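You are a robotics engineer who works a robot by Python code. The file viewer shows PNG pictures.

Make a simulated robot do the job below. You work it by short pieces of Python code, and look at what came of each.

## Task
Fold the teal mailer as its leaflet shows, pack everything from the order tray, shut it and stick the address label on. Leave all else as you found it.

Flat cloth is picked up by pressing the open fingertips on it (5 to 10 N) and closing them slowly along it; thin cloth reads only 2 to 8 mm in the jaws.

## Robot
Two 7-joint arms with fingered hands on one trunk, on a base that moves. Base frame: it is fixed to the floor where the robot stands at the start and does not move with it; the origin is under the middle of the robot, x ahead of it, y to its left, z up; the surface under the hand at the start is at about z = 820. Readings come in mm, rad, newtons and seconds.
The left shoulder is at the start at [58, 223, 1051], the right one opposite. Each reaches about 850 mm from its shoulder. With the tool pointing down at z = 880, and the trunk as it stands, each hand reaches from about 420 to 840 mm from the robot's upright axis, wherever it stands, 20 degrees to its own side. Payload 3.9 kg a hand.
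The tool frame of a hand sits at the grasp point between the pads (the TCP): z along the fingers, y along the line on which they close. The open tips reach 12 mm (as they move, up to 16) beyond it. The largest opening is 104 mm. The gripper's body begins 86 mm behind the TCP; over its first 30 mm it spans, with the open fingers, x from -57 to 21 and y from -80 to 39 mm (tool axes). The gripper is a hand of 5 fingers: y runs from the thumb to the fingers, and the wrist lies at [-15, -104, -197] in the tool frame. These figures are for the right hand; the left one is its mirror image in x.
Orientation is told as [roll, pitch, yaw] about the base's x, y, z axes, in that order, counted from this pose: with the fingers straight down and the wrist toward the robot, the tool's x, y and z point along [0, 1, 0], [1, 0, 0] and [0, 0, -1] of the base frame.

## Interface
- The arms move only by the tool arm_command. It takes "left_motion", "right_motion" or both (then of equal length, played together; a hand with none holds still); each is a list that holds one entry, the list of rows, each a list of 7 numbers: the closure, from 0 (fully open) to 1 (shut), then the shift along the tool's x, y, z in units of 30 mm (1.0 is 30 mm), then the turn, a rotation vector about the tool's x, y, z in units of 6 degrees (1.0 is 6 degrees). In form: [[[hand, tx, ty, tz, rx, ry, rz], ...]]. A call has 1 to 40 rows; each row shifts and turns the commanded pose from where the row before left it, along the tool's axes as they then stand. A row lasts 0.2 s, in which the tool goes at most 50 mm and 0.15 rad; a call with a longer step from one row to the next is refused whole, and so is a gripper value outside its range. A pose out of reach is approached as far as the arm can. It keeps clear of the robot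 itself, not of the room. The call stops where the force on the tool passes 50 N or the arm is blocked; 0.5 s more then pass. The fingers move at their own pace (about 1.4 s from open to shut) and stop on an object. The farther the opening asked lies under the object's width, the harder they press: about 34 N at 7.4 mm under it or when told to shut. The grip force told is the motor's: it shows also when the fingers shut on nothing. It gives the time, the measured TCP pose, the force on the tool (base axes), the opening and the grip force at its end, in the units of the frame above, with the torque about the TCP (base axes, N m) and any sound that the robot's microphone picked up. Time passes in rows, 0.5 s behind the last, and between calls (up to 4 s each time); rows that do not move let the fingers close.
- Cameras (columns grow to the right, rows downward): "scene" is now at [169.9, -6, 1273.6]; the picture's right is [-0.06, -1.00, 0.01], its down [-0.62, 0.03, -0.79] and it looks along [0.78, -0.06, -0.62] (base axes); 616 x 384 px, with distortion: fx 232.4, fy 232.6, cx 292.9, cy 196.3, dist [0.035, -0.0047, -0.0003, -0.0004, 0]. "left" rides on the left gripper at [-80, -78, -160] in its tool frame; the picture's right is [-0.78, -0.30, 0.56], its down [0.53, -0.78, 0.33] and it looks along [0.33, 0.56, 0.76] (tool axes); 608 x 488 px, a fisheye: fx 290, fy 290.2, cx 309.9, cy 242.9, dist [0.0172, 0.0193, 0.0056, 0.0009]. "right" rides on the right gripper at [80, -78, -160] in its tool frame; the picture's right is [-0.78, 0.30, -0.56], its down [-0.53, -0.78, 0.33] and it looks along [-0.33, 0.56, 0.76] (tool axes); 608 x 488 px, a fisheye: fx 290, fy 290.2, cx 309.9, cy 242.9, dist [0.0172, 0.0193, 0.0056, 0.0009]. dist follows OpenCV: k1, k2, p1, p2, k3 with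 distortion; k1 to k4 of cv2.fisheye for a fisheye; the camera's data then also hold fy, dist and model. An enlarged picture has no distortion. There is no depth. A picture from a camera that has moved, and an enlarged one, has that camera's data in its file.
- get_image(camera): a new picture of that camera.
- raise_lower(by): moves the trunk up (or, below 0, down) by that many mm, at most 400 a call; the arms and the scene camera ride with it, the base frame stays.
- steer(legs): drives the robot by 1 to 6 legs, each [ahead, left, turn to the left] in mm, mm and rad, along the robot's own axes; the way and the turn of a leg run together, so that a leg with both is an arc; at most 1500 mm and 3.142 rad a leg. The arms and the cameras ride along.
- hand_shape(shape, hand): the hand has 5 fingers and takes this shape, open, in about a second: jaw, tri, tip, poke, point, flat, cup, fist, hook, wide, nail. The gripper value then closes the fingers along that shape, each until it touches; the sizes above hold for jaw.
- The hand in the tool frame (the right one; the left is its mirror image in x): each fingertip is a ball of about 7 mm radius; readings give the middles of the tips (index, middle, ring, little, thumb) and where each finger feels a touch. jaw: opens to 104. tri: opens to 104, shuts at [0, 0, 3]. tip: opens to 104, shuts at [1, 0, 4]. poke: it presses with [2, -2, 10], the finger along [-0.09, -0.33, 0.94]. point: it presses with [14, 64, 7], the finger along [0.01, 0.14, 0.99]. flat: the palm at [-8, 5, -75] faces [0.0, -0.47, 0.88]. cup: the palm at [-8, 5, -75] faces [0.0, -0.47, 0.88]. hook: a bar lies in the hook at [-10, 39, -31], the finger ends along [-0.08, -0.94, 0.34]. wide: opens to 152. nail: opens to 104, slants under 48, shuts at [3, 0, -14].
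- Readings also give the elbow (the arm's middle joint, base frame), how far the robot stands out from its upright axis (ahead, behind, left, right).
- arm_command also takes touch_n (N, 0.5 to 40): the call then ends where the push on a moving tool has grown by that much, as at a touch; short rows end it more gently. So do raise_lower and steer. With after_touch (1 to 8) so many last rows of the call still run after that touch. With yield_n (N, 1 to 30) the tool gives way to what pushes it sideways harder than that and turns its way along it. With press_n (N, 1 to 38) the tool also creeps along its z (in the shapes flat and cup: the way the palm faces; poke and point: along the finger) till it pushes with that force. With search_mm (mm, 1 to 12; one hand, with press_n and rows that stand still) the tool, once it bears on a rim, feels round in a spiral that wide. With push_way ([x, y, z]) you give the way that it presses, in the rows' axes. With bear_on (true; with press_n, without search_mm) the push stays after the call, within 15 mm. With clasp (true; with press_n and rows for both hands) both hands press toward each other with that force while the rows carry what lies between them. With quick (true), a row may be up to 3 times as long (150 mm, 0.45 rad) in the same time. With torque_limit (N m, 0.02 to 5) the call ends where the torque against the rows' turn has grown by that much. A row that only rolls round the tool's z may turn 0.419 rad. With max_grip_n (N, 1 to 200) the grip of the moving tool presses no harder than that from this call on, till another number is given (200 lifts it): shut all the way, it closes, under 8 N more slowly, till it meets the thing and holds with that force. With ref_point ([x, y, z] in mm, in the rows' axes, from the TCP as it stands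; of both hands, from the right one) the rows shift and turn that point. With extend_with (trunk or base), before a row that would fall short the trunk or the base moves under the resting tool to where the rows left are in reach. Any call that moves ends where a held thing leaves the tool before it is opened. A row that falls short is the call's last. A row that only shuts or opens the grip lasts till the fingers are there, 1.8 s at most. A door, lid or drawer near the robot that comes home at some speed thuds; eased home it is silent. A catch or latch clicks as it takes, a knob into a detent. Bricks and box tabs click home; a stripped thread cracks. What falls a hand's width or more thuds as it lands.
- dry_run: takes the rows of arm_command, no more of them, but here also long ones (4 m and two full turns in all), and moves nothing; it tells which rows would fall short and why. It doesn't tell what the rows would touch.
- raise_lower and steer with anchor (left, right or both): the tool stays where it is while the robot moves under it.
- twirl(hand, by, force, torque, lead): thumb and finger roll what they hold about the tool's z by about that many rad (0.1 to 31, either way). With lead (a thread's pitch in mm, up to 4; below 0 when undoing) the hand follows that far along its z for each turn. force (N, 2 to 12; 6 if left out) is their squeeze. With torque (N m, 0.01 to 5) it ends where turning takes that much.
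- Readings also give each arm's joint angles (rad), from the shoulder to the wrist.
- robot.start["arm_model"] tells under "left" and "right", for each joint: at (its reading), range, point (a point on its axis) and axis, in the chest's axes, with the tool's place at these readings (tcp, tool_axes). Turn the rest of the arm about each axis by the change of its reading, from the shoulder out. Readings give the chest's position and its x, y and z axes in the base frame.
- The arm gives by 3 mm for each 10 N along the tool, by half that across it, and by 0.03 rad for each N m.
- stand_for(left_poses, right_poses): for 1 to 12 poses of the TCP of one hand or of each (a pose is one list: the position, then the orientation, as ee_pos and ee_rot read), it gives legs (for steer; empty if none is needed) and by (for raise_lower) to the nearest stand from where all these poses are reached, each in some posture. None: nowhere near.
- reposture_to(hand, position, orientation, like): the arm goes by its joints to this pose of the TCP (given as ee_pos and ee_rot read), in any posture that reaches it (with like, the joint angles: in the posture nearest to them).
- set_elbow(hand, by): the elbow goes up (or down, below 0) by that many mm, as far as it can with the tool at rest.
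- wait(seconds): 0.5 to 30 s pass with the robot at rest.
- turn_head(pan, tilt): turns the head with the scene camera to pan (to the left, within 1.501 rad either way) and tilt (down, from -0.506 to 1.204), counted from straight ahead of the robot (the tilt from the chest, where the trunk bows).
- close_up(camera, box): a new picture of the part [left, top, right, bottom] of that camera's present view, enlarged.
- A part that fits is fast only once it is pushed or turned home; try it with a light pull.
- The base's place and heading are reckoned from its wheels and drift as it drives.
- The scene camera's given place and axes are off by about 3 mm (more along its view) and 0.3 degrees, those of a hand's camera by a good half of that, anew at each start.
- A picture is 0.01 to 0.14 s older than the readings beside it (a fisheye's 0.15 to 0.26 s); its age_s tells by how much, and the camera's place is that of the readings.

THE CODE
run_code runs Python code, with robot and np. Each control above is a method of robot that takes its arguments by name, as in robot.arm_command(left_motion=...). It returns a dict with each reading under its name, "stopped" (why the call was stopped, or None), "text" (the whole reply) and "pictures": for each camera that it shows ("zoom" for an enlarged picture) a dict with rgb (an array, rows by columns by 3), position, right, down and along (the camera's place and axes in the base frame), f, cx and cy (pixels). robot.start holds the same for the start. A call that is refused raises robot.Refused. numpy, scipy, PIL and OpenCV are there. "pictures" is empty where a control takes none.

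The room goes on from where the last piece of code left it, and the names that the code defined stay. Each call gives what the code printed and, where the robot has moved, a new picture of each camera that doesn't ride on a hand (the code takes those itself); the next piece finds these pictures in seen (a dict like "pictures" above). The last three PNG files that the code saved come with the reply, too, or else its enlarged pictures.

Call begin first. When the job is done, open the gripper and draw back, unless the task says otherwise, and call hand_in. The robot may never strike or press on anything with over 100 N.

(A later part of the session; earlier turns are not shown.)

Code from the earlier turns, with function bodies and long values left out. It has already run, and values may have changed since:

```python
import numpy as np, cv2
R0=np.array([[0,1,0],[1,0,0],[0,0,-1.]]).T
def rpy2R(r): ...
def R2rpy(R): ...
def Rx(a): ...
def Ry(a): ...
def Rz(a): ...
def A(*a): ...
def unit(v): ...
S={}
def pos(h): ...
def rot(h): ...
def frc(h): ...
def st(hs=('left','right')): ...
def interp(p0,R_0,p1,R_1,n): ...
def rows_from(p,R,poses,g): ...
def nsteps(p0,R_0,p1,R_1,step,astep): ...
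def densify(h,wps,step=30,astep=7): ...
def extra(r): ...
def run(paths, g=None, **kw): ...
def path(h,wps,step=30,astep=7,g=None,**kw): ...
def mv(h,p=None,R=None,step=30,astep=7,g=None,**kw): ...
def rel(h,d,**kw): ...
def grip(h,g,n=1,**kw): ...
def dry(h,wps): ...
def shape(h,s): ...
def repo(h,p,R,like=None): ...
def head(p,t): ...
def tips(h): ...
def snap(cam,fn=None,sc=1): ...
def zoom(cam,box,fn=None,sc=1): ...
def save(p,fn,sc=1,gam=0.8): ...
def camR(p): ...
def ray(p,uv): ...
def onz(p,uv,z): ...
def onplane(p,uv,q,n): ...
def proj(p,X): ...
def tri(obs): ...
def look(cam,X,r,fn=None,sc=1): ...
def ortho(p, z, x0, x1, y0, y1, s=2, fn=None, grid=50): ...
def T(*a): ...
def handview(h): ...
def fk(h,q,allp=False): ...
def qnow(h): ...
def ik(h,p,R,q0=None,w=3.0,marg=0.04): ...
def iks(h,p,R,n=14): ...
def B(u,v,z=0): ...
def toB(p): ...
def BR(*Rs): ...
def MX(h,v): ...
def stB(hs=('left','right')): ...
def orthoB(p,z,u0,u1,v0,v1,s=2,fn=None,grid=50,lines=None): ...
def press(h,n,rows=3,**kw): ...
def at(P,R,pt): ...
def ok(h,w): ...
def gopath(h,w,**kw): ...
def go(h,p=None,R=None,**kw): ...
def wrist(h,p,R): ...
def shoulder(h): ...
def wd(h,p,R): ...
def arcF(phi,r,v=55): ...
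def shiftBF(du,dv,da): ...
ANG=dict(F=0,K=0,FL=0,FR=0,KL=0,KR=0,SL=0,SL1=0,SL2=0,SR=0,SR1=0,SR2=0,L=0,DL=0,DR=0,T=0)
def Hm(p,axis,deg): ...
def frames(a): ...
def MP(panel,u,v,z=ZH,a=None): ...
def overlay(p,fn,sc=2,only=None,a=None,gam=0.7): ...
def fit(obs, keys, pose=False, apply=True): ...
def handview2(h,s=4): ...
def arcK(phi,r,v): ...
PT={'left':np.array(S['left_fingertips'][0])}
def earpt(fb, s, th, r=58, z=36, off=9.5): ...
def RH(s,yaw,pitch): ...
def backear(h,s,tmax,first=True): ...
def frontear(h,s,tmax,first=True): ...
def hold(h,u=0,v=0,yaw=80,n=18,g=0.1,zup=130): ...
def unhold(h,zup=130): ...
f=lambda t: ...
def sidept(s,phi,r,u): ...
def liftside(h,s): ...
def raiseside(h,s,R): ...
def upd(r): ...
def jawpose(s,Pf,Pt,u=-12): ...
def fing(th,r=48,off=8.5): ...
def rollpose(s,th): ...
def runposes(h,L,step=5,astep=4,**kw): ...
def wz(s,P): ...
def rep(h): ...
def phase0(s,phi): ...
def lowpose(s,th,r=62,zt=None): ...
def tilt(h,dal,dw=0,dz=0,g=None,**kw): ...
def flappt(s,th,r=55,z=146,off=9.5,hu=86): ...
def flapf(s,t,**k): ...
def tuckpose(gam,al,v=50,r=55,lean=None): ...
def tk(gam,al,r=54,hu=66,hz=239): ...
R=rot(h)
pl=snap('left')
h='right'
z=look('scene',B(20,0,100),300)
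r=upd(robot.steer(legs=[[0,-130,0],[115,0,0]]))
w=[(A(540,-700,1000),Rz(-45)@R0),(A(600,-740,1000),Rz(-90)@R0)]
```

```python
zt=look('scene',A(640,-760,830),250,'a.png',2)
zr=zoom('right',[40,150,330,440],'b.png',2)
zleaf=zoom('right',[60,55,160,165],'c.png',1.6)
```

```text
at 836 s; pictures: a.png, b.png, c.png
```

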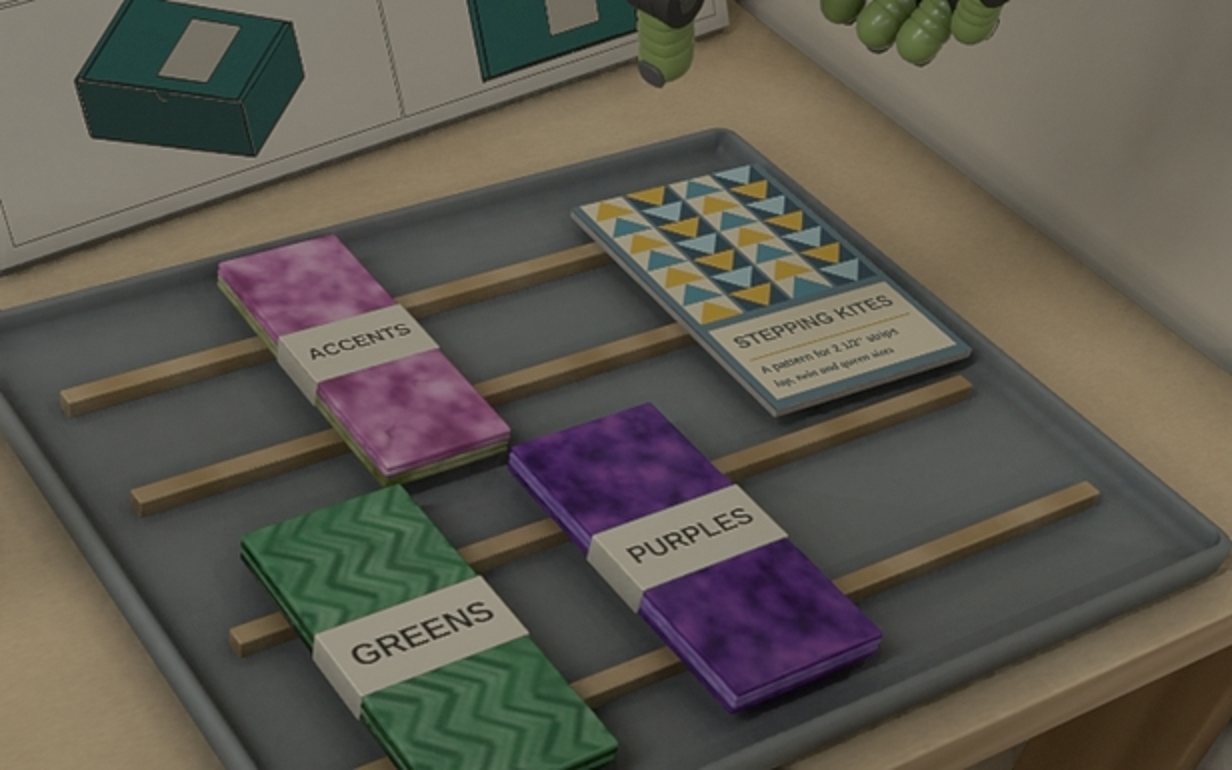

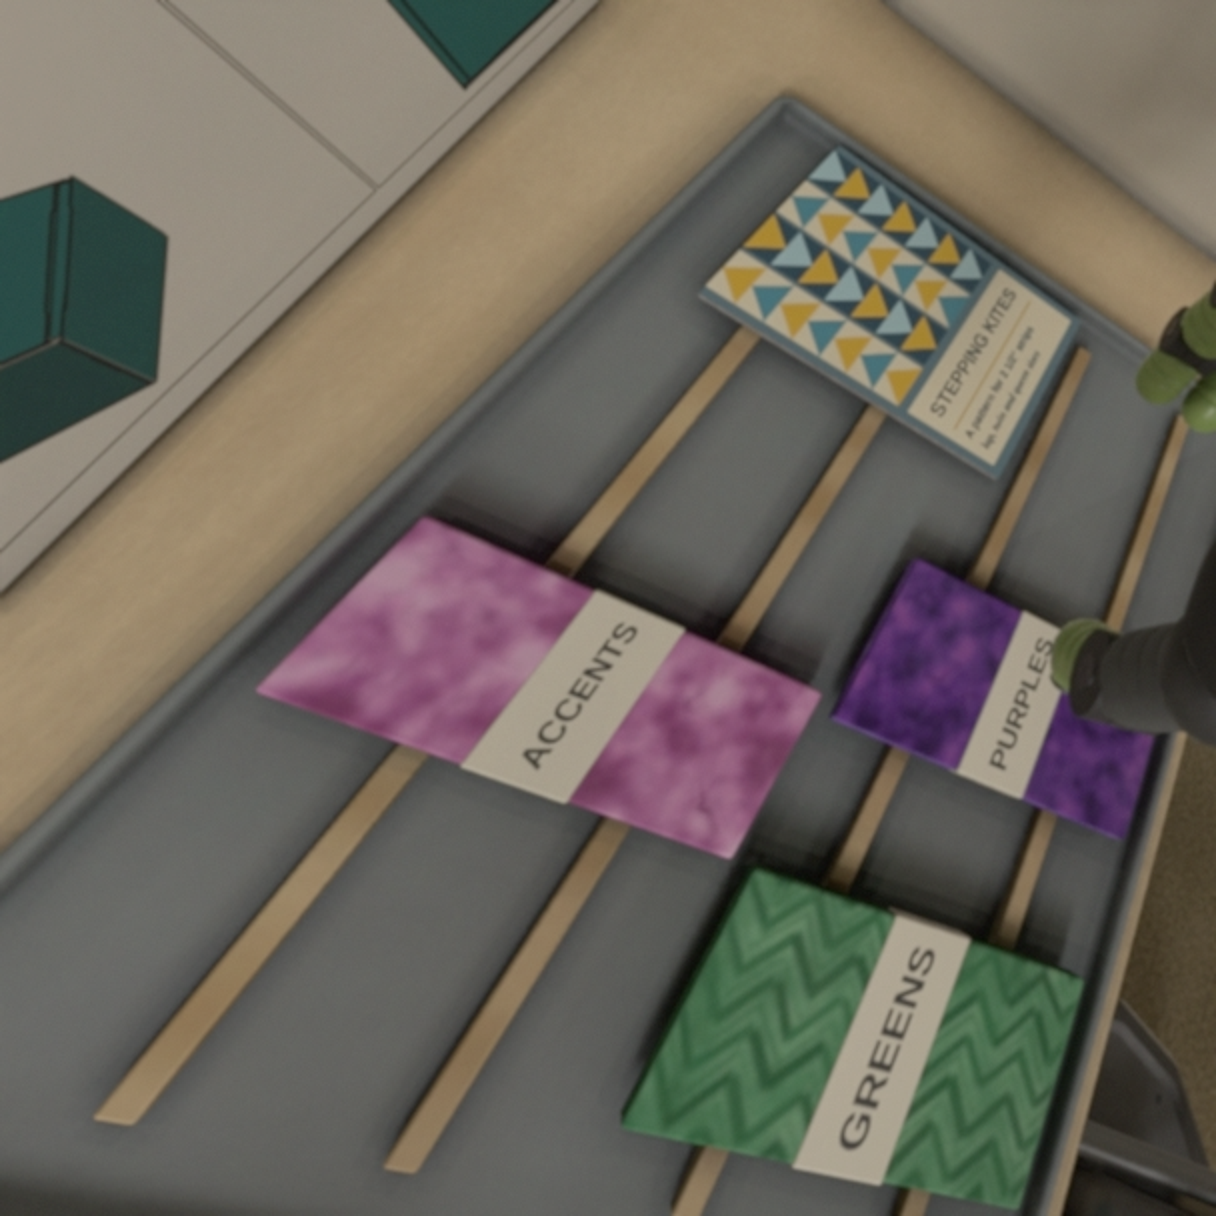

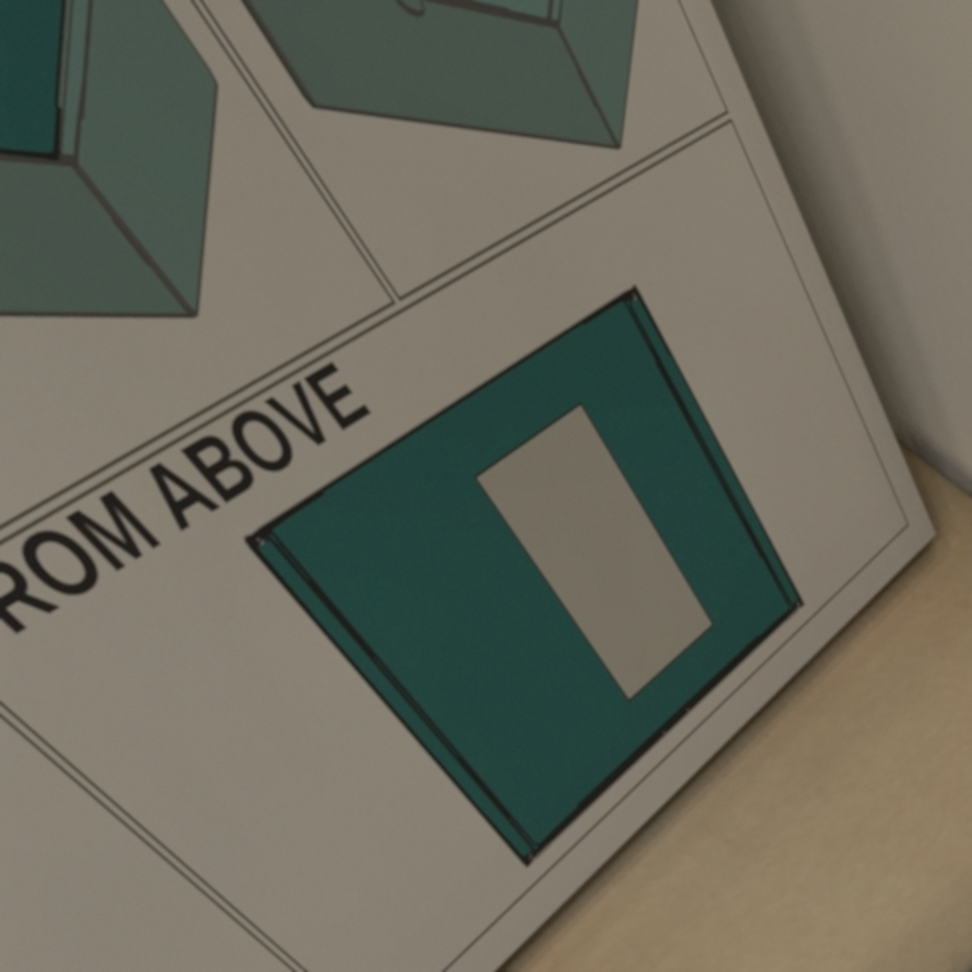

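```python
Hh=cv2.getPerspectiveTransform(np.float32([(247,539),(636,287),(802,604),(527,864)]),np.float32([(84,128),(84,-128),(-84,-128),(-84,128)]))
LAB=cv2.perspectiveTransform(np.float32([[(476,477),(581,403),(713,625),(628,700)]]),Hh)[0]; print(LAB,LAB.mean(0))
print('booklet'); bk=[T(zt,a,2,zr,b,2) for a,b in [((571,209),(699,292)),((751,164),(838,144)),((971,349),(1080,322)),((777,410),(997,478))]]
print('accents'); ac=[T(zt,a,2,zr,b,2) for a,b in [((219,264),(257,690)),((334,232),(423,518)),((509,426),(821,692)),((387,466),(731,858))]]
print('purple'); pu=[T(zt,a,2,zr,b,2) for a,b in [((510,446),(832,716)),((651,404),(917,559)),((737,694),(1119,838))]]
print('green'); gr=[T(zt,a,2,zr,b,2) for a,b in [((241,536),(622,1118)),((399,483),(754,867)),((618,744),(1082,979))]]
print('slats'); T(zt,(62,394),2,zr,(96,1117),2); T(zt,(134,492),2,zr,(386,1166),2); T(zt,(970,385),2,zr,(1090,353),2)
```

```text
[[ 58.09  18.14]
 [ 58.35 -58.67]
 [-58.72 -58.95]
 [-58.04  18.6 ]] [ -0.08 -20.22]
booklet
[ 733.4 -797.   842.1] [3.1, 3.1]
[ 731.1 -896.   840.8] [2.4, 2.4]
[ 585.7 -891.1  840.3] [3.3, 3.3]
[ 589.9 -792.2  840.2] [3.4, 3.4]
accents
[ 748.4 -636.6  850.7] [2.8, 2.8]
[ 747.2 -687.4  852.2] [3.1, 3.1]
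[ 617.5 -685.6  849.7] [2.9, 2.9]
[ 618.  -633.8  849.6] [2.9, 2.9]
purple
[ 609.5 -680.4  848.3] [3.2, 3.2]
[ 607.4 -742.6  847.4] [3.6, 3.6]
[ 477.1 -679.   846.5] [3.6, 3.6]
green
[ 610.6 -572.3  847.4] [2.6, 2.6]
[ 609.7 -633.5  848.4] [3.2, 3.2]
[ 476.9 -631.5  847.5] [3.1, 3.1]
slats
[ 715.6 -554.5  838.1] [3.0, 3.0]
[ 656.2 -554.1  837.9] [3.3, 3.3]
[ 572.3 -880.6  835.7] [2.8, 2.8]
at 836 s; pictures: none, as the robot has not moved
```

```python
h='right'; shape(h,'wide'); grip(h,0.2,3); print(S['right_width'],S['right_fingertips'])
Rg=Rz(-91)@R0
gopath(h,[(A(660,-820,930),Rg)],step=20); print(qnow(h),S['right_elbow'])
zr2=look('right',A(660,-850,835),130,'a.png',2)
zt2=look('scene',A(660,-850,850),160,'b.png',2)
```

```text
118.7 [[6.5, 68.3, -2.4], [-10.9, 67.9, -1.9], [-26.8, 68.1, -4.9], [-42.9, 66.2, -24.3], [0.2, -69.8, -3.2]]
[ 2.1   0.88 -1.97  1.15  1.2  -1.72  1.77] [347.0, -764.5, 1127.1]
at 841 s; pictures: scene, a.png, b.png
```

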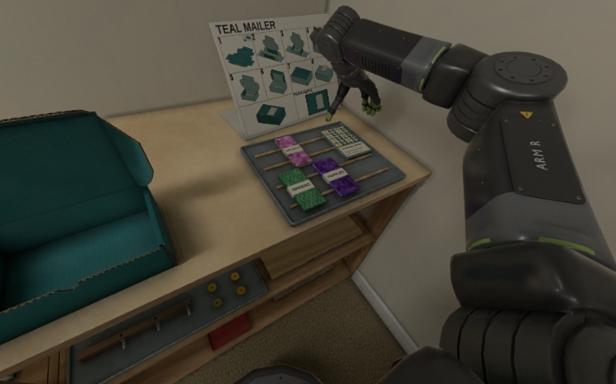

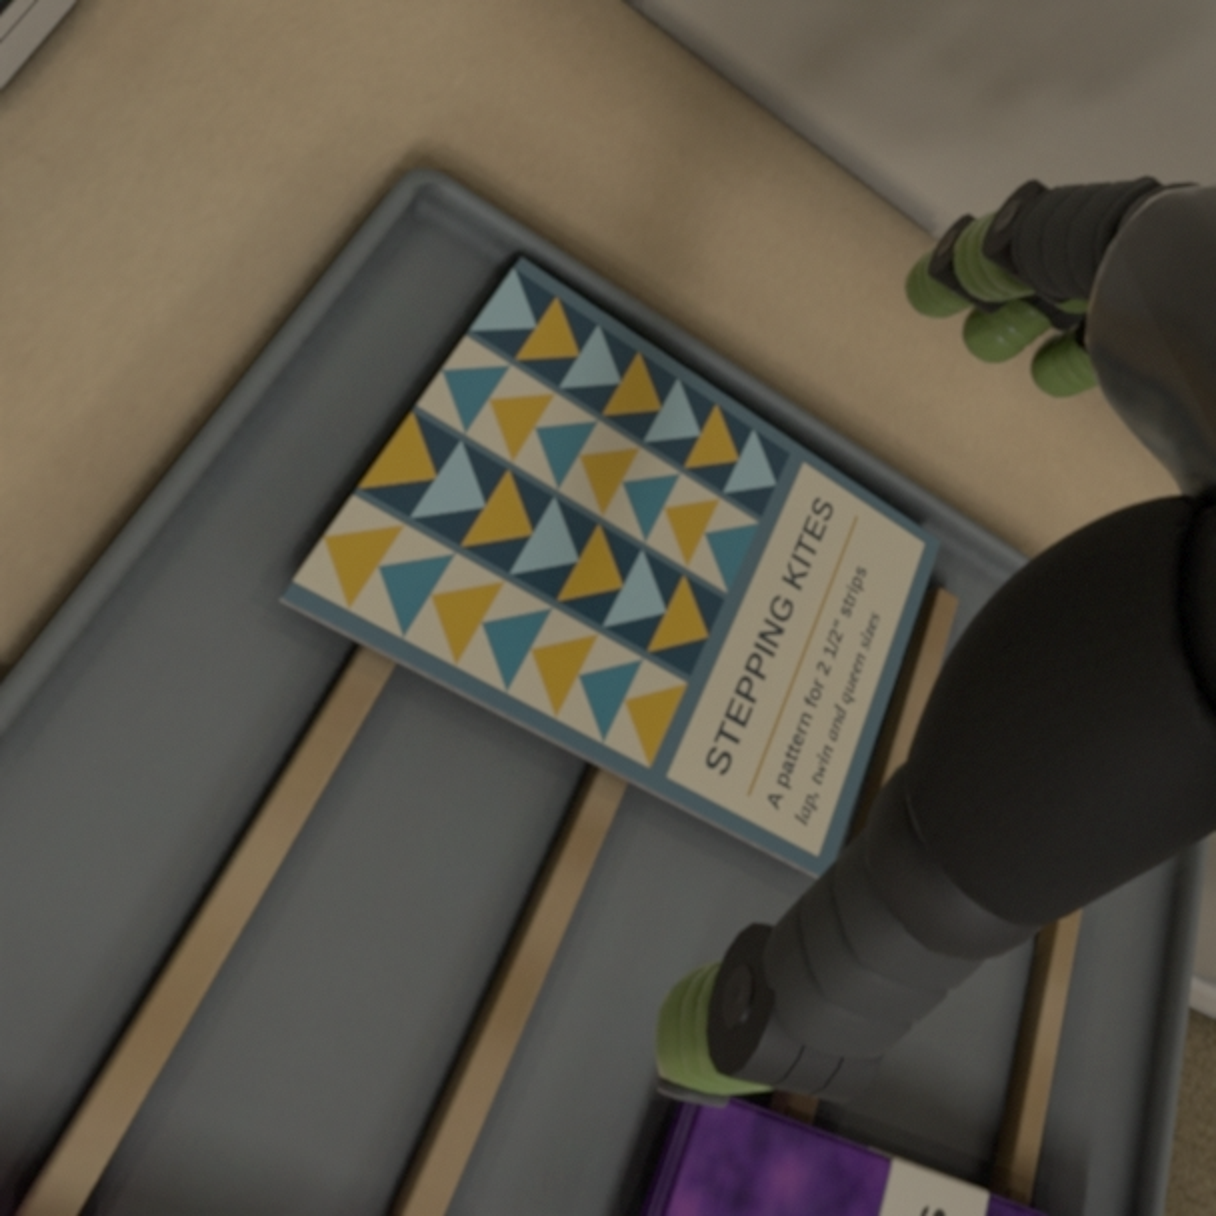

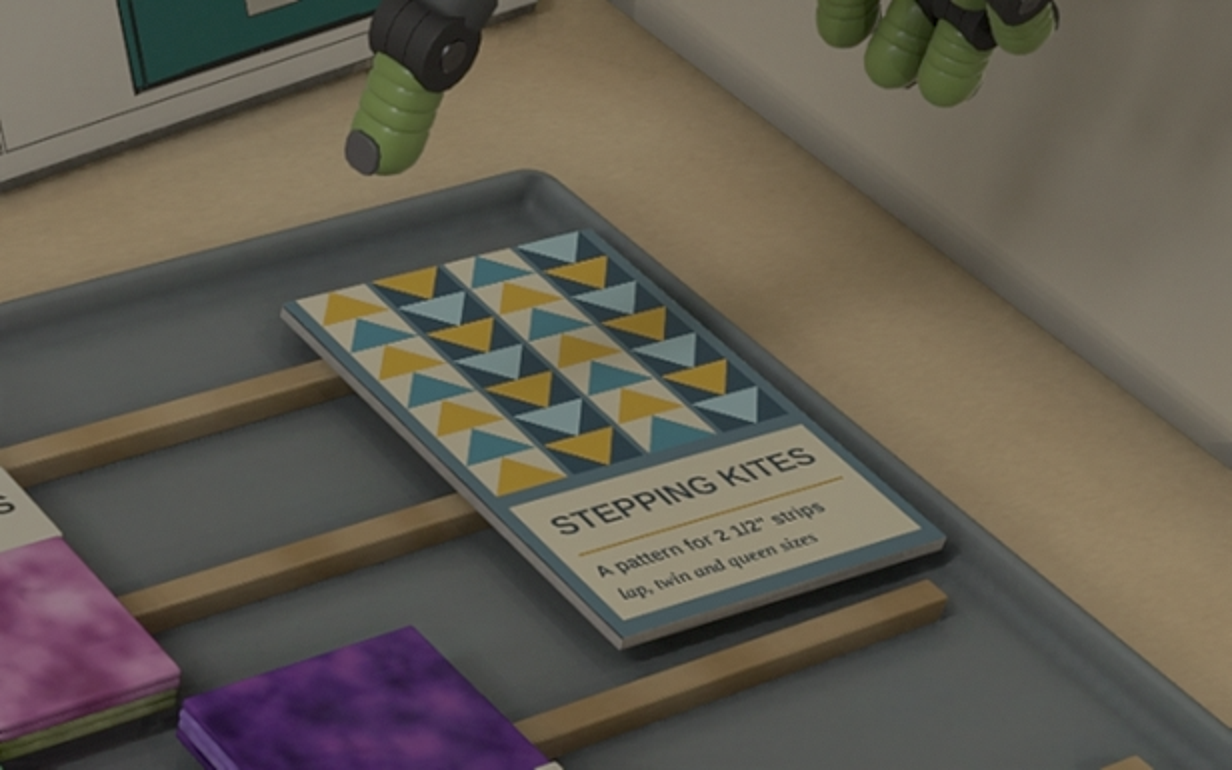

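```python
print('hand-hand'); 
for a,b in [((699,292),(281,598)),((838,144),(520,256)),((1080,322),(941,541)),((997,478),(820,876)),((785,95),(422,170)),((1090,353),(958,600))]: T(zr,a,2,zr2,b,2)
print('hand-scene')
for a,b in [((281,307),(281,598)),((592,228),(520,256)),((946,538),(941,541)),((622,638),(820,876)),((532,171),(422,170))]: T(zt2,a,2,zr2,b,2)
for zz in (834,838):
    print(zz,onz(zr2,np.array([(281,598),(520,256),(941,541),(820,876),(375,660),(607,778),(700,345),(690,365)])/2,zz)[:,:2].round(1).tolist())
    print(zz,onz(zt2,np.array([(281,307),(592,228),(946,538),(622,638),(760,345),(745,355)])/2,zz)[:,:2].round(1).tolist())
print(tips('right')); print(proj(zt2,tips('right'))*2); print(proj(zr2,tips('right'))*2)
```

```text
hand-hand
[ 735.3 -794.8  840.3] [0.2, 0.2]
[ 732.2 -895.2  838.6] [0.1, 0.1]
[ 587.1 -888.3  839.8] [0.5, 0.5]
[ 590.9 -790.3  836.1] [0.4, 0.4]
[ 763.1 -902.3  836.9] [0.0, 0.0]
[ 575.  -875.1  839.3] [0.0, 0.0]
hand-scene
[ 733.6 -797.   841.7] [3.2, 3.2]
[ 730.5 -897.9  840.8] [3.7, 3.7]
[ 585.2 -891.4  840.6] [2.8, 2.8]
[ 590.8 -792.4  839.8] [3.6, 3.6]
[ 761.7 -903.4  839.9] [2.8, 2.8]
834 [[735.3, -795.9], [731.9, -898.1], [583.2, -892.3], [590.0, -790.3], [712.2, -792.6], [652.9, -790.4], [678.1, -904.9], [678.2, -897.6]]
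834 [[741.8, -808.5], [739.2, -912.0], [591.4, -904.2], [595.4, -803.0], [675.9, -917.6], [673.9, -910.6]]
838 [[735.4, -795.1], [732.1, -895.7], [585.7, -890.0], [592.3, -789.6], [712.7, -791.8], [654.3, -789.7], [679.1, -902.5], [679.1, -895.2]]
838 [[737.0, -804.2], [734.3, -906.7], [588.0, -899.0], [591.9, -798.7], [671.6, -912.3], [669.7, -905.4]]
[[ 664.   -887.01  934.5 ]
 [ 646.61 -886.33  934.06]
 [ 630.71 -886.29  937.1 ]
 [ 614.7  -884.27  956.56]
 [ 659.94 -748.84  936.29]]
[[822.03  29.54]
 [870.25  67.57]
 [922.43  88.64]
 [996.25  43.16]
 [358.84 151.16]]
[[ 933.97  279.  ]
 [ 993.45  327.24]
 [1056.52  361.78]
 [1174.57  378.51]
 [ 709.93 1021.41]]
at 841 s; pictures: none, as the robot has not moved
```

```python
shape(h,'point'); pt=PT['right']; Rp=Rz(-91)@Ry(-15)@R0
gopath(h,[at(A(679,-858,900),Rp,pt),at(A(679,-858,856),Rp,pt)],step=12)
r=gopath(h,[at(A(679,-858,838),Rp,pt)],step=2,touch_n=1.5); print(tips(h)[0],S.get('right_touch'),frc(h))
press(h,3,rows=4); print(tips(h)[0],S.get('right_touch'),S['right_mean force'])
r=rel(h,[0,32,0],step=3,press_n=3); print(tips(h)[0],S.get('right_touch'),frc(h))
rel(h,[0,0,60],step=8)
zr3=look('right',A(660,-830,835),130,'a.png',2)
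```

```text
>> stopped in row 9 (right hand): the force on the tool changed by as much as was asked; the commanded pose now lies on the row's line, as far along as the tool got
[ 678.12 -854.88  841.76] [[15.0, 61.7, 4.8], None, None, None, None] [-0.5 -0.1  2.4]
[ 678.17 -854.89  841.64] [[14.2, 61.3, 4.8], None, None, None, None] [-0.23, -0.57, 2.58]
[ 679.85 -827.08  840.73] [[13.9, 61.6, 3.8], None, None, None, None] [ 0.4 -1.8  6.5]
at 853 s; pictures: scene, a.png
```

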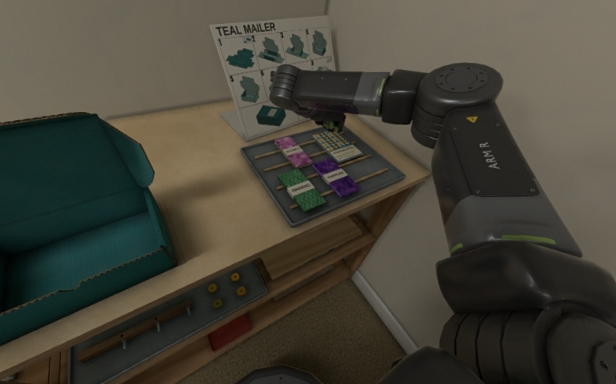

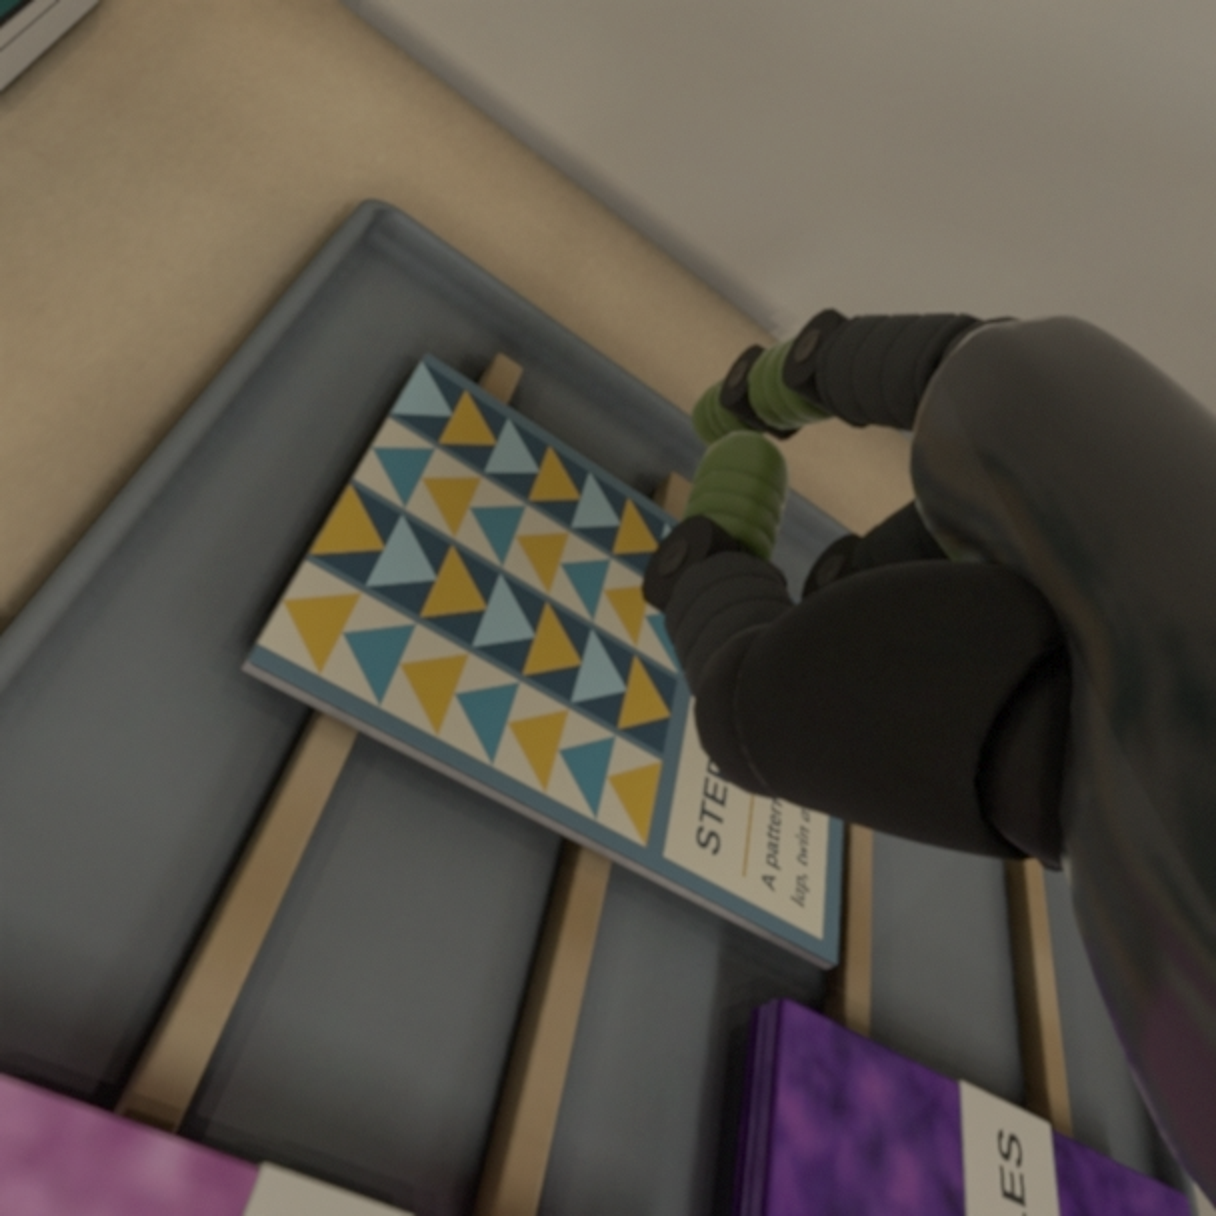

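```python
import inspect
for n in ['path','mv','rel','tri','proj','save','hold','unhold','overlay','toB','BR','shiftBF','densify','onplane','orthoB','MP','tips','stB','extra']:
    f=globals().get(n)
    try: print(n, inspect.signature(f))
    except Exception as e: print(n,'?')
st()
sc=snap('scene','sc.png',2)
pr=snap('right','r.png',2)
print(type(pr), pr.keys() if isinstance(pr,dict) else None)
```

```text
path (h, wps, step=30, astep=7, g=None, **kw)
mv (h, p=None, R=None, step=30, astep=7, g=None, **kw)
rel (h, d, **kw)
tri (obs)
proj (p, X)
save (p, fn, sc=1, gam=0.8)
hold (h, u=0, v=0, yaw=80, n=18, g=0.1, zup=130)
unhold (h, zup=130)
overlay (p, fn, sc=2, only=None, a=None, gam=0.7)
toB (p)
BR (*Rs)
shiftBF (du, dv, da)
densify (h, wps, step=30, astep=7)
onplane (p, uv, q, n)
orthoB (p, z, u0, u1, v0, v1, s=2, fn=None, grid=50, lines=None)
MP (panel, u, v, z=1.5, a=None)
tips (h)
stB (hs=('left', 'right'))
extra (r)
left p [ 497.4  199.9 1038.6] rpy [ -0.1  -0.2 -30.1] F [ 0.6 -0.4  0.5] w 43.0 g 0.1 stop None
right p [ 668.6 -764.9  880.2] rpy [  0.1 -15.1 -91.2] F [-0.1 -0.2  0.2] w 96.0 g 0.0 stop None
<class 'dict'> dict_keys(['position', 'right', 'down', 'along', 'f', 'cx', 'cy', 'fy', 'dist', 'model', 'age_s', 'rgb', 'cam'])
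at 853 s; pictures: sc.png, r.png
```

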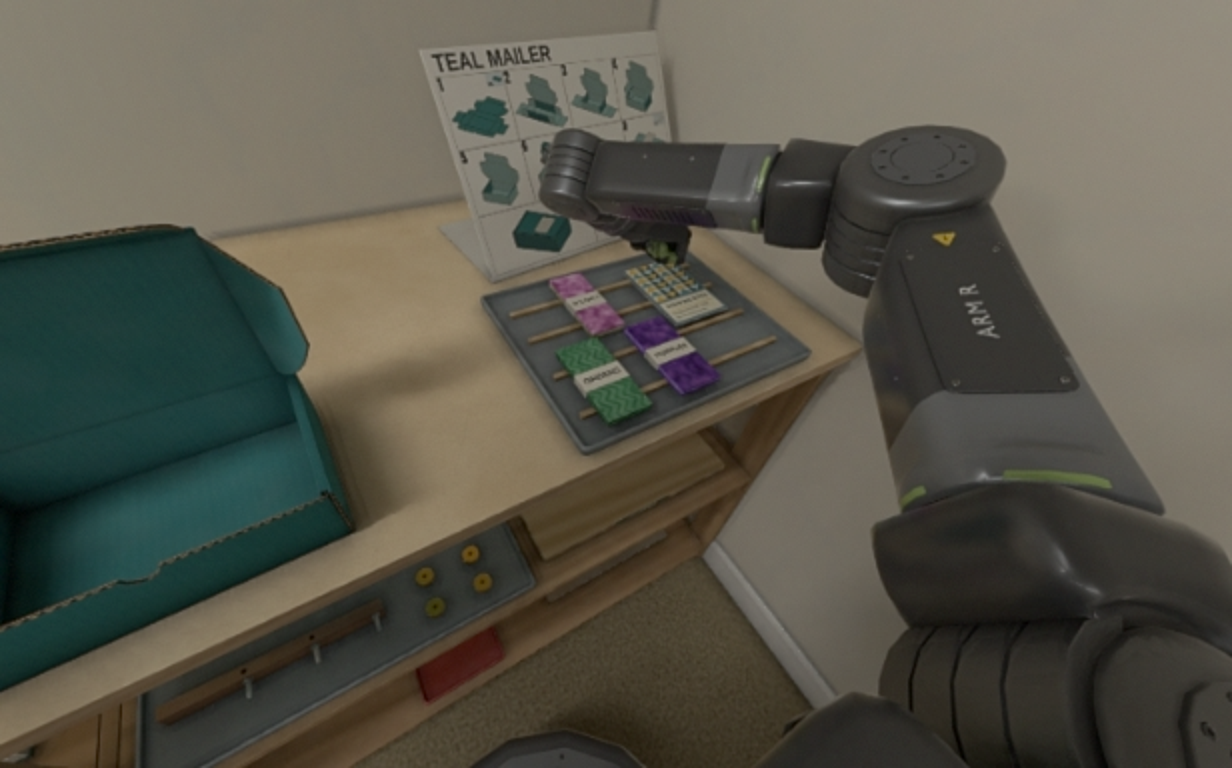

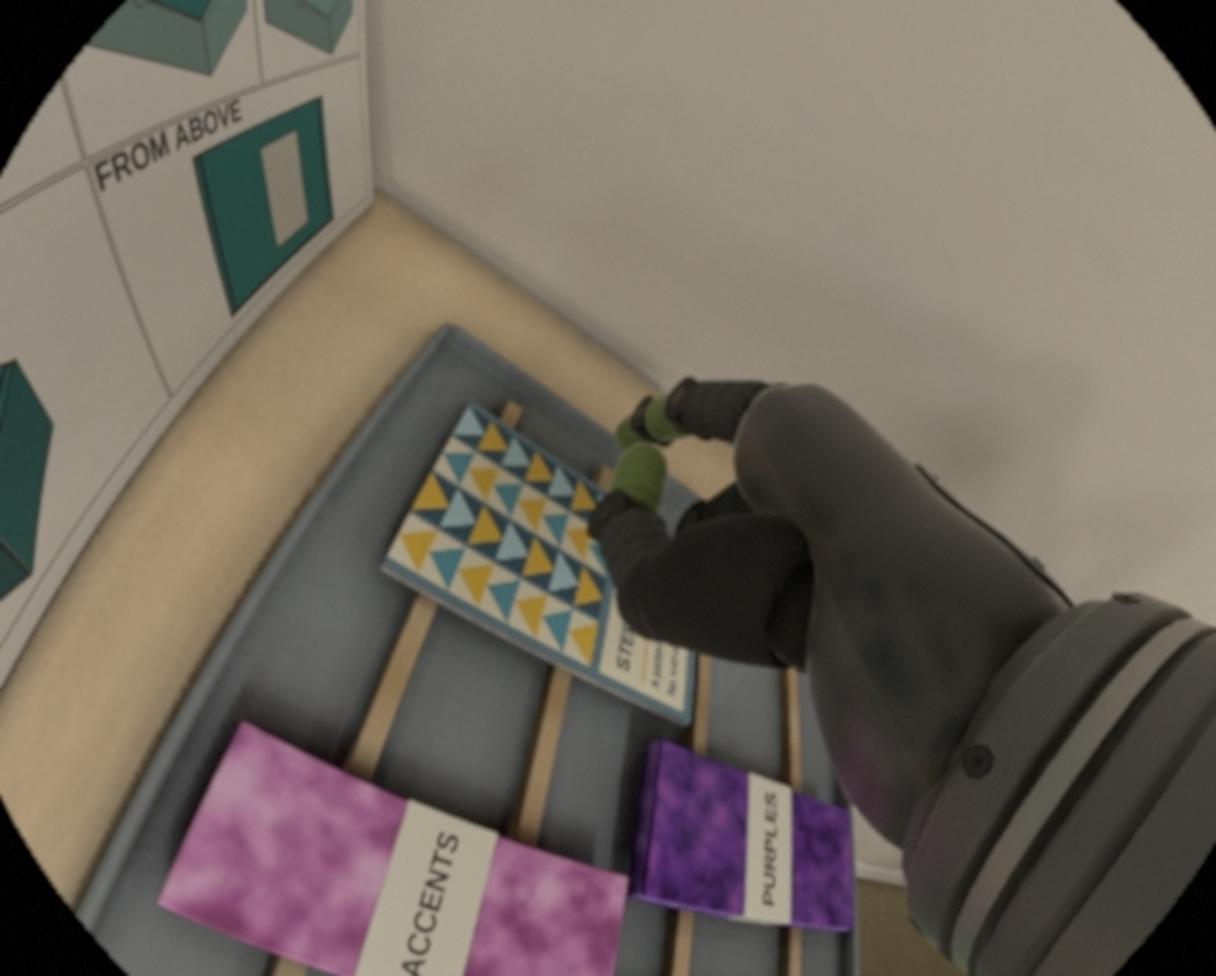

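```python
for uv in [(383,568),(473,403),(690,724)]:
    print(onz(pr,np.array(uv)/2,836).round(1))
for uv in [(243,722),(160,903),(628,877),(652,742),(852,812),(850,930),(637,897)]:
    print(onz(pr,np.array(uv)/2,846).round(1))
ortho(pr,836,450,800,-950,-550,s=2.5,fn='o.png',grid=50)
```

```text
[ 732.8 -756.9  836. ]
[ 731.4 -858.1  836. ]
[ 587.5 -756.5  836. ]
[ 751.1 -684.8  846. ]
[ 751.6 -633.7  846. ]
[ 619.5 -682.1  846. ]
[ 615.7 -735.8  846. ]
[ 475.7 -736.9  846. ]
[ 482.5 -674.3  846. ]
[ 614.5 -675.8  846. ]
at 853 s; pictures: o.png
```

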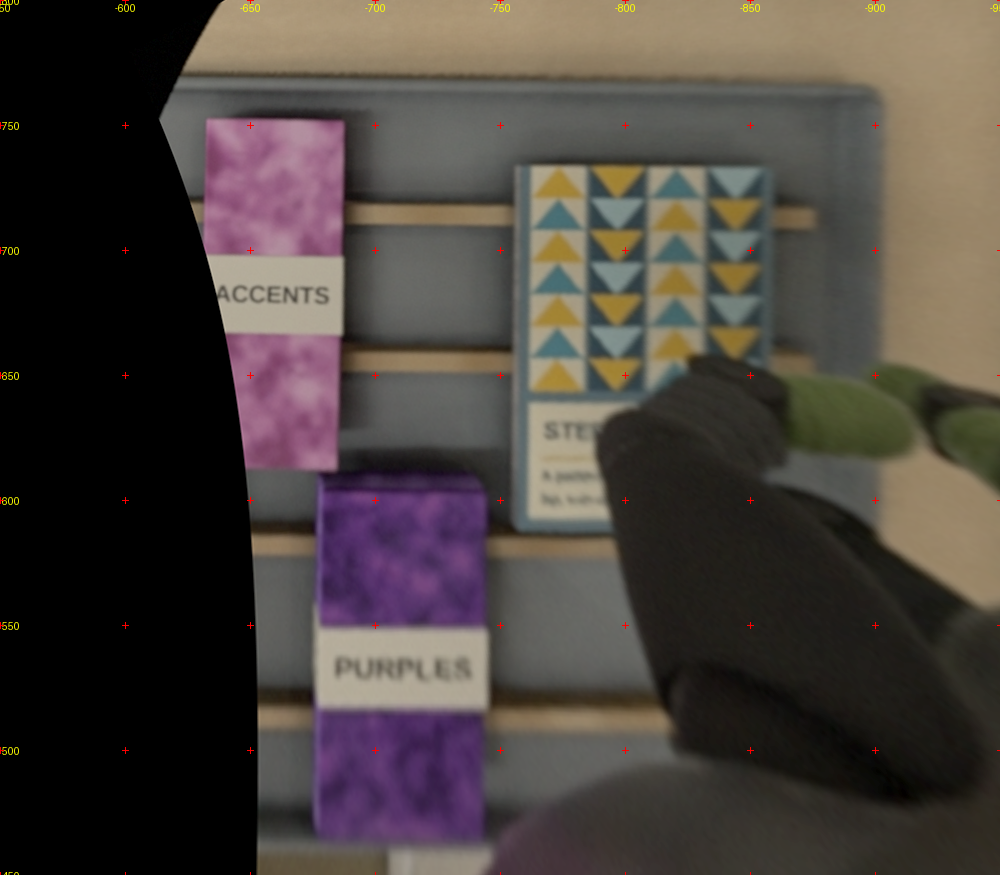

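```python
Rg=Rz(-90.3)@R0
go('right',[650,-790,930],Rg)
shape('right','wide')
grip('right',0.3,3,max_grip_n=200)
st(['right']); print(tips('right'))
print([ (rot('right').T@(np.array(t)-pos('right'))).round(1) for t in tips('right')] if not isinstance(tips('right'),dict) else '')
grip('right',0.2,3)
st(['right']); print(tips('right'))
```

```text
right p [ 649.8 -790.9  929. ] rpy [ -0.2   0.1 -90.2] F [ 1.2 -0.5 -0.8] w 98.5 g 0.0 stop None
[[ 655.2  -851.71  927.56]
 [ 638.4  -850.96  926.71]
 [ 622.71 -852.11  929.66]
 [ 606.97 -847.7   947.51]
 [ 650.19 -731.2   927.52]]
[array([ 5.6, 60.8,  1.3]), array([-11.2,  60.1,   2.2]), array([-26.9,  61.3,  -0.7]), array([-42.7,  56.9, -18.5]), array([  0.2, -59.7,   1.6])]
right p [ 649.8 -790.9  929. ] rpy [ -0.2   0.1 -90.2] F [0.9 0.  0.2] w 123.0 g 0.1 stop None
[[ 655.99 -857.82  930.65]
 [ 638.19 -859.07  930.8 ]
 [ 622.5  -858.32  934.05]
 [ 606.47 -856.01  954.  ]
 [ 649.33 -722.01  933.34]]
at 858 s; pictures: scene
```

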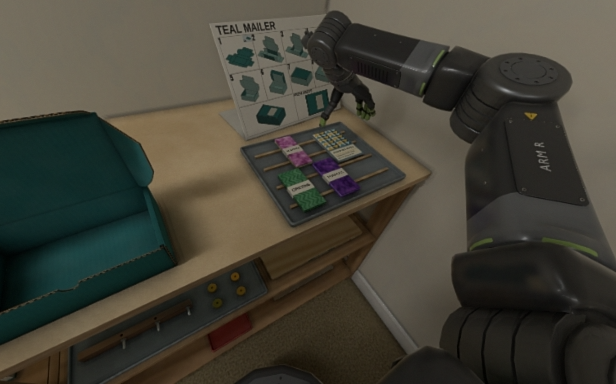

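```python
go('right',[634,-807,865],Rg,step=20)
st(['right']); print(tips('right'))
p=snap('right','r.png',2)
```

```text
right p [ 632.2 -806.2  864. ] rpy [ -0.2   0.1 -90.2] F [-0.3  0.3 -0.5] w 123.0 g 0.0 stop None
[[ 638.39 -873.12  865.65]
 [ 620.59 -874.37  865.8 ]
 [ 604.9  -873.62  869.05]
 [ 588.87 -871.31  889.  ]
 [ 631.73 -737.31  868.34]]
at 860 s; pictures: scene, r.png
```

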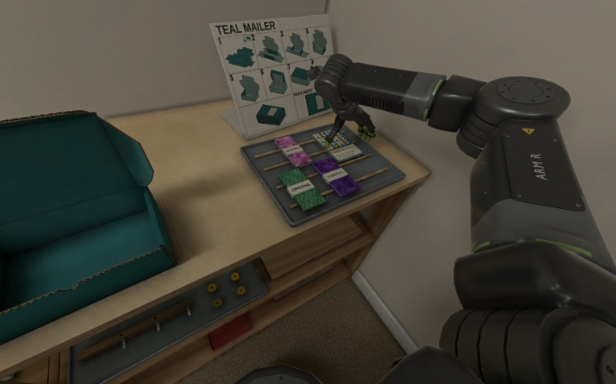

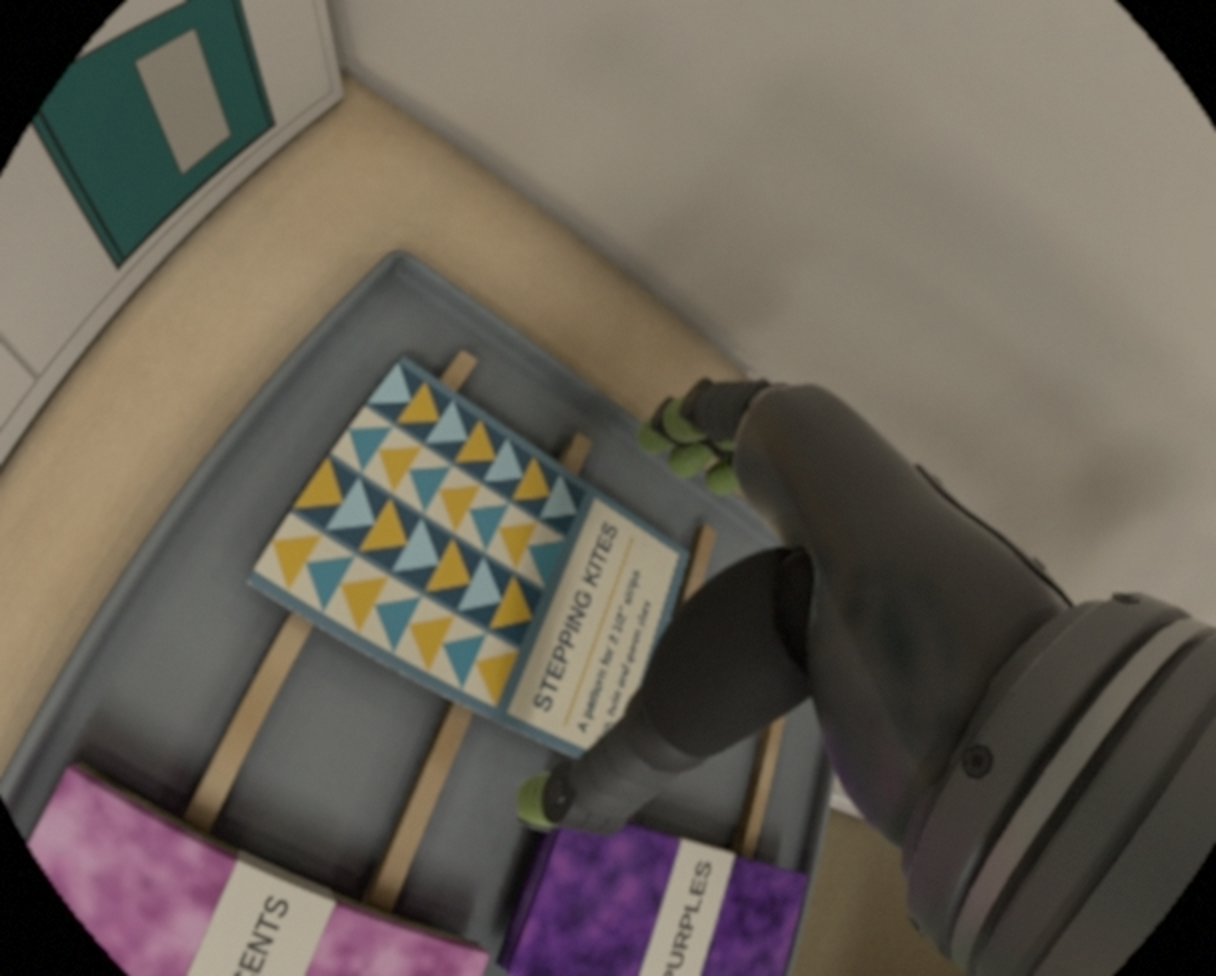

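```python
T(pr,(383,568),2,p,(248,578),2)
T(pr,(473,403),2,p,(402,358),2)
for uv in [(248,578),(402,358),(690,550),(575,752)]:
    print(onz(p,np.array(uv)/2,836).round(1))
r=go('right',[635,-808,833],Rg,step=5,touch_n=3)
st(['right']); print(tips('right'))
p2=snap('right','r.png',2)
```

```text
[ 733.2 -758.5  833.9] [0.6, 0.6]
[ 732. -856.  838.] [0.4, 0.4]
[ 733.5 -758.5  836. ]
[ 732.6 -857.7  836. ]
[ 585.5 -859.5  836. ]
[ 608.1 -758.   836. ]
right p [ 634.5 -811.   835.2] rpy [  0.2  -0.2 -90.1] F [-0.1 -0.2  0.6] w 123.0 g 0.0 stop None
[[ 640.75 -877.91  837.22]
 [ 622.94 -879.17  837.27]
 [ 607.24 -878.42  840.42]
 [ 591.08 -876.03  860.27]
 [ 633.94 -742.09  839.19]]
at 862 s; pictures: scene, r.png
```

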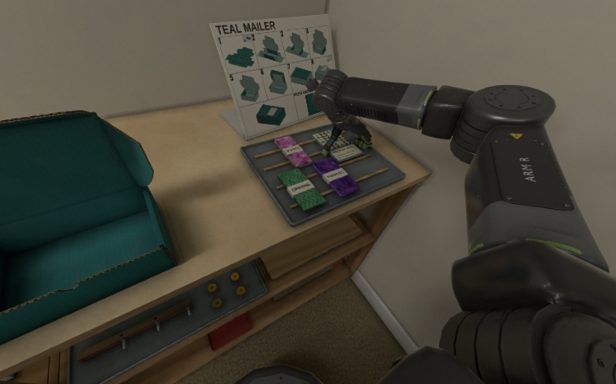

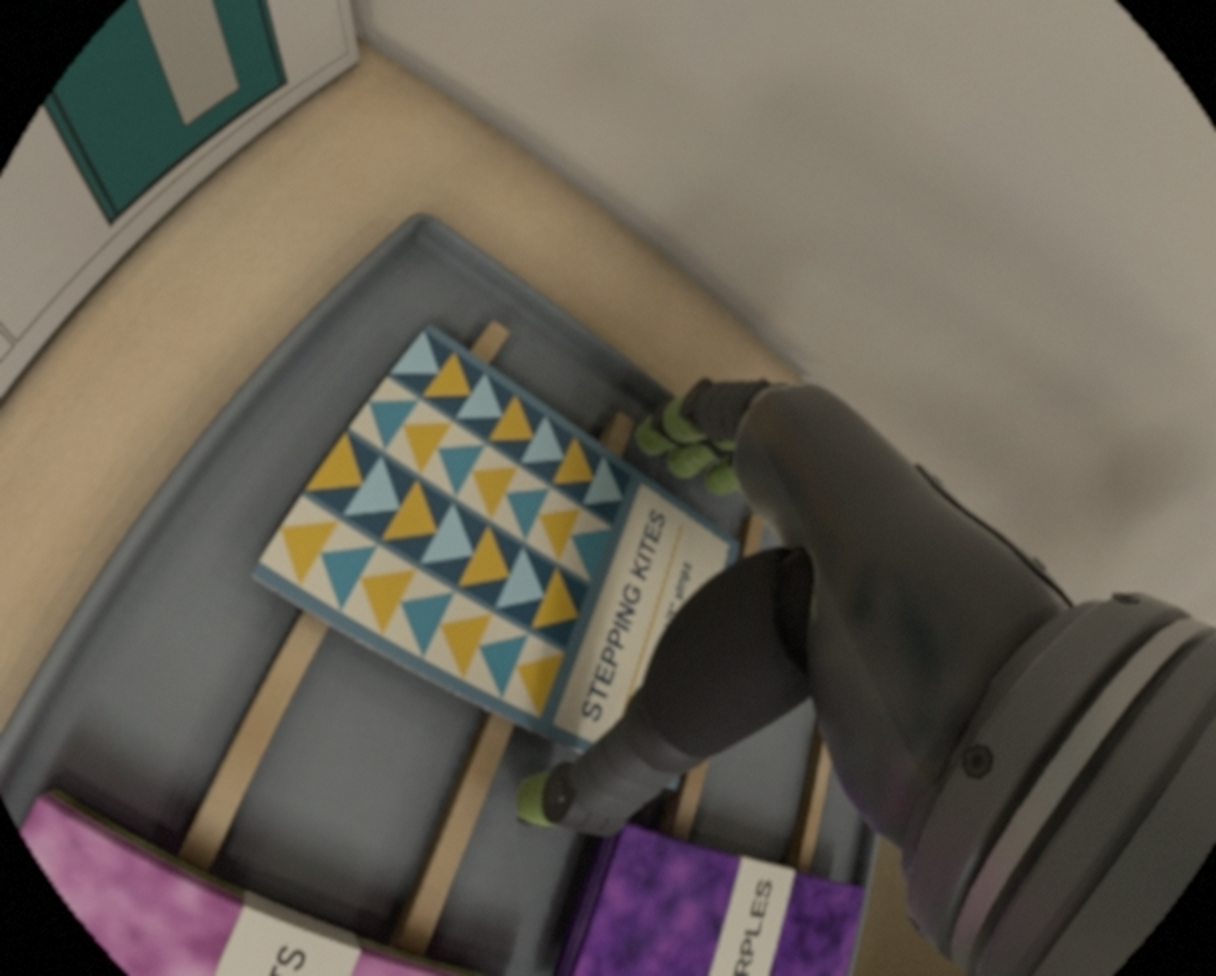

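```python
go('right',[634.5,-808.3,834],Rg,step=5)
st(['right'])
r=grip('right',0.45,6,max_grip_n=12)
st(['right']); print(tips('right')); print(r['text'][:900])
```

```text
right p [ 635.7 -807.6  831.7] rpy [  0.3  -0.1 -90.6] F [-0.5 -0.5 -1. ] w 123.0 g 0.0 stop None
right p [ 636.2 -807.5  836. ] rpy [  0.2  -0.7 -90.5] F [-0.6 -1.5  5.6] w 95.0 g 12.0 stop None
[[ 641.15 -858.09  832.63]
 [ 625.33 -859.23  834.28]
 [ 608.43 -859.56  834.92]
 [ 593.63 -852.66  849.18]
 [ 636.36 -747.93  833.08]]
clock: 863.9
left_ee_pos: [497.1, 199.7, 1038.7]
left_ee_rot: [-0.001, -0.003, -0.525]
left_contact_force: [-0.4, -0.1, -1.2]
left_mean force: [0.15, -0.23, -0.22]
left_ft_torque: [-0.04, -0.05, 0.01]
left_width: 43.0
left_grasp_force: 0.1
left_shape: jaw
left_fingertips: [[-6.5, 28.3, 4.1], [10.5, 28.2, 3.8], [26.7, 28.8, -0.2], [42.5, 30.1, -12.1], [0.1, -29.3, 3.2]]
left_joint angles: [2.073, 1.518, -1.321, 1.524, 1.868, -1.583, -0.431]
left_elbow: [160.4, 243.8, 1069.3]
right_ee_pos: [636.2, -807.5, 836.0]
right_ee_rot: [0.004, -0.012, -1.58]
right_contact_force: [-0.6, -1.5, 5.6]
right_mean force: [-0.02, -1.23, 3.65]
right_ft_torque: [-0.11, 0.04, 0.06]
right_width: 95.0
right_grasp_force: 12.0
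right_shape: wide
right_fingertips: [[5.4, 50.5, 4.0], [-10.4, 51.8, 2.3], [-27.3, 52.3, 1.6], [-42.1, 45.7, -12.8], [-0.4, -59.6, 2.2]]
right_touch: [[6.7, 47.1, 1.4], [-9.6, 50.5, 7.8], [-
at 864 s; pictures: scene
```

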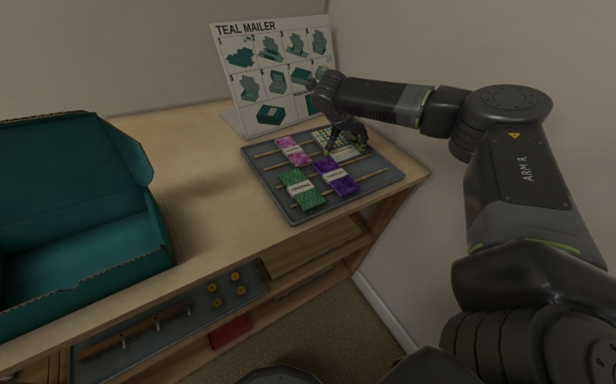

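```python
print(r['text'][880:1400])
p=snap('right','r0.png',2)
r=go('right',[636,-807.5,862],Rg,step=4)
st(['right']); print(S.get('right_touch'))
p=snap('right','r.png',2)
```

```text
-9.6, 50.5, 7.8], [-26.7, 46.4, 1.1], -, [-0.2, -52.6, -0.6]]
right_joint angles: [1.951, 0.963, -1.984, 1.351, 1.136, -1.62, 1.979]
right_elbow: [331.2, -784.7, 1089.7]
right joints allow a turn about the tool's z of: [1.047, -2.967]
trunk travel left (down, up): [-179.0, 212.0]
robot x, y, heading: [78.3, -307.2, 0.001]
stands out: [591.0, 423.0, 617.0, 581.0]
chest position: [93.3, -304.2, 1059.1]
chest axes: [[0.9865, 0.0052, -0.1635], [-0.0054, 1.0, -0.0007], [0.1635, 0.0016, 0.9865]]
head pan, tilt: [-0.55, 0
right p [ 635.8 -806.4  858.9] rpy [ -0.2   0.7 -90.1] F [ 0.6 -0.2 -0.1] w 95.1 g 11.7 stop None
[[6.4, 45.9, 0.9], [-10.9, 46.2, 4.1], [-26.7, 46.5, 1.5], None, [-0.4, -53.5, 0.1]]
at 866 s; pictures: scene, r0.png, r.png
```

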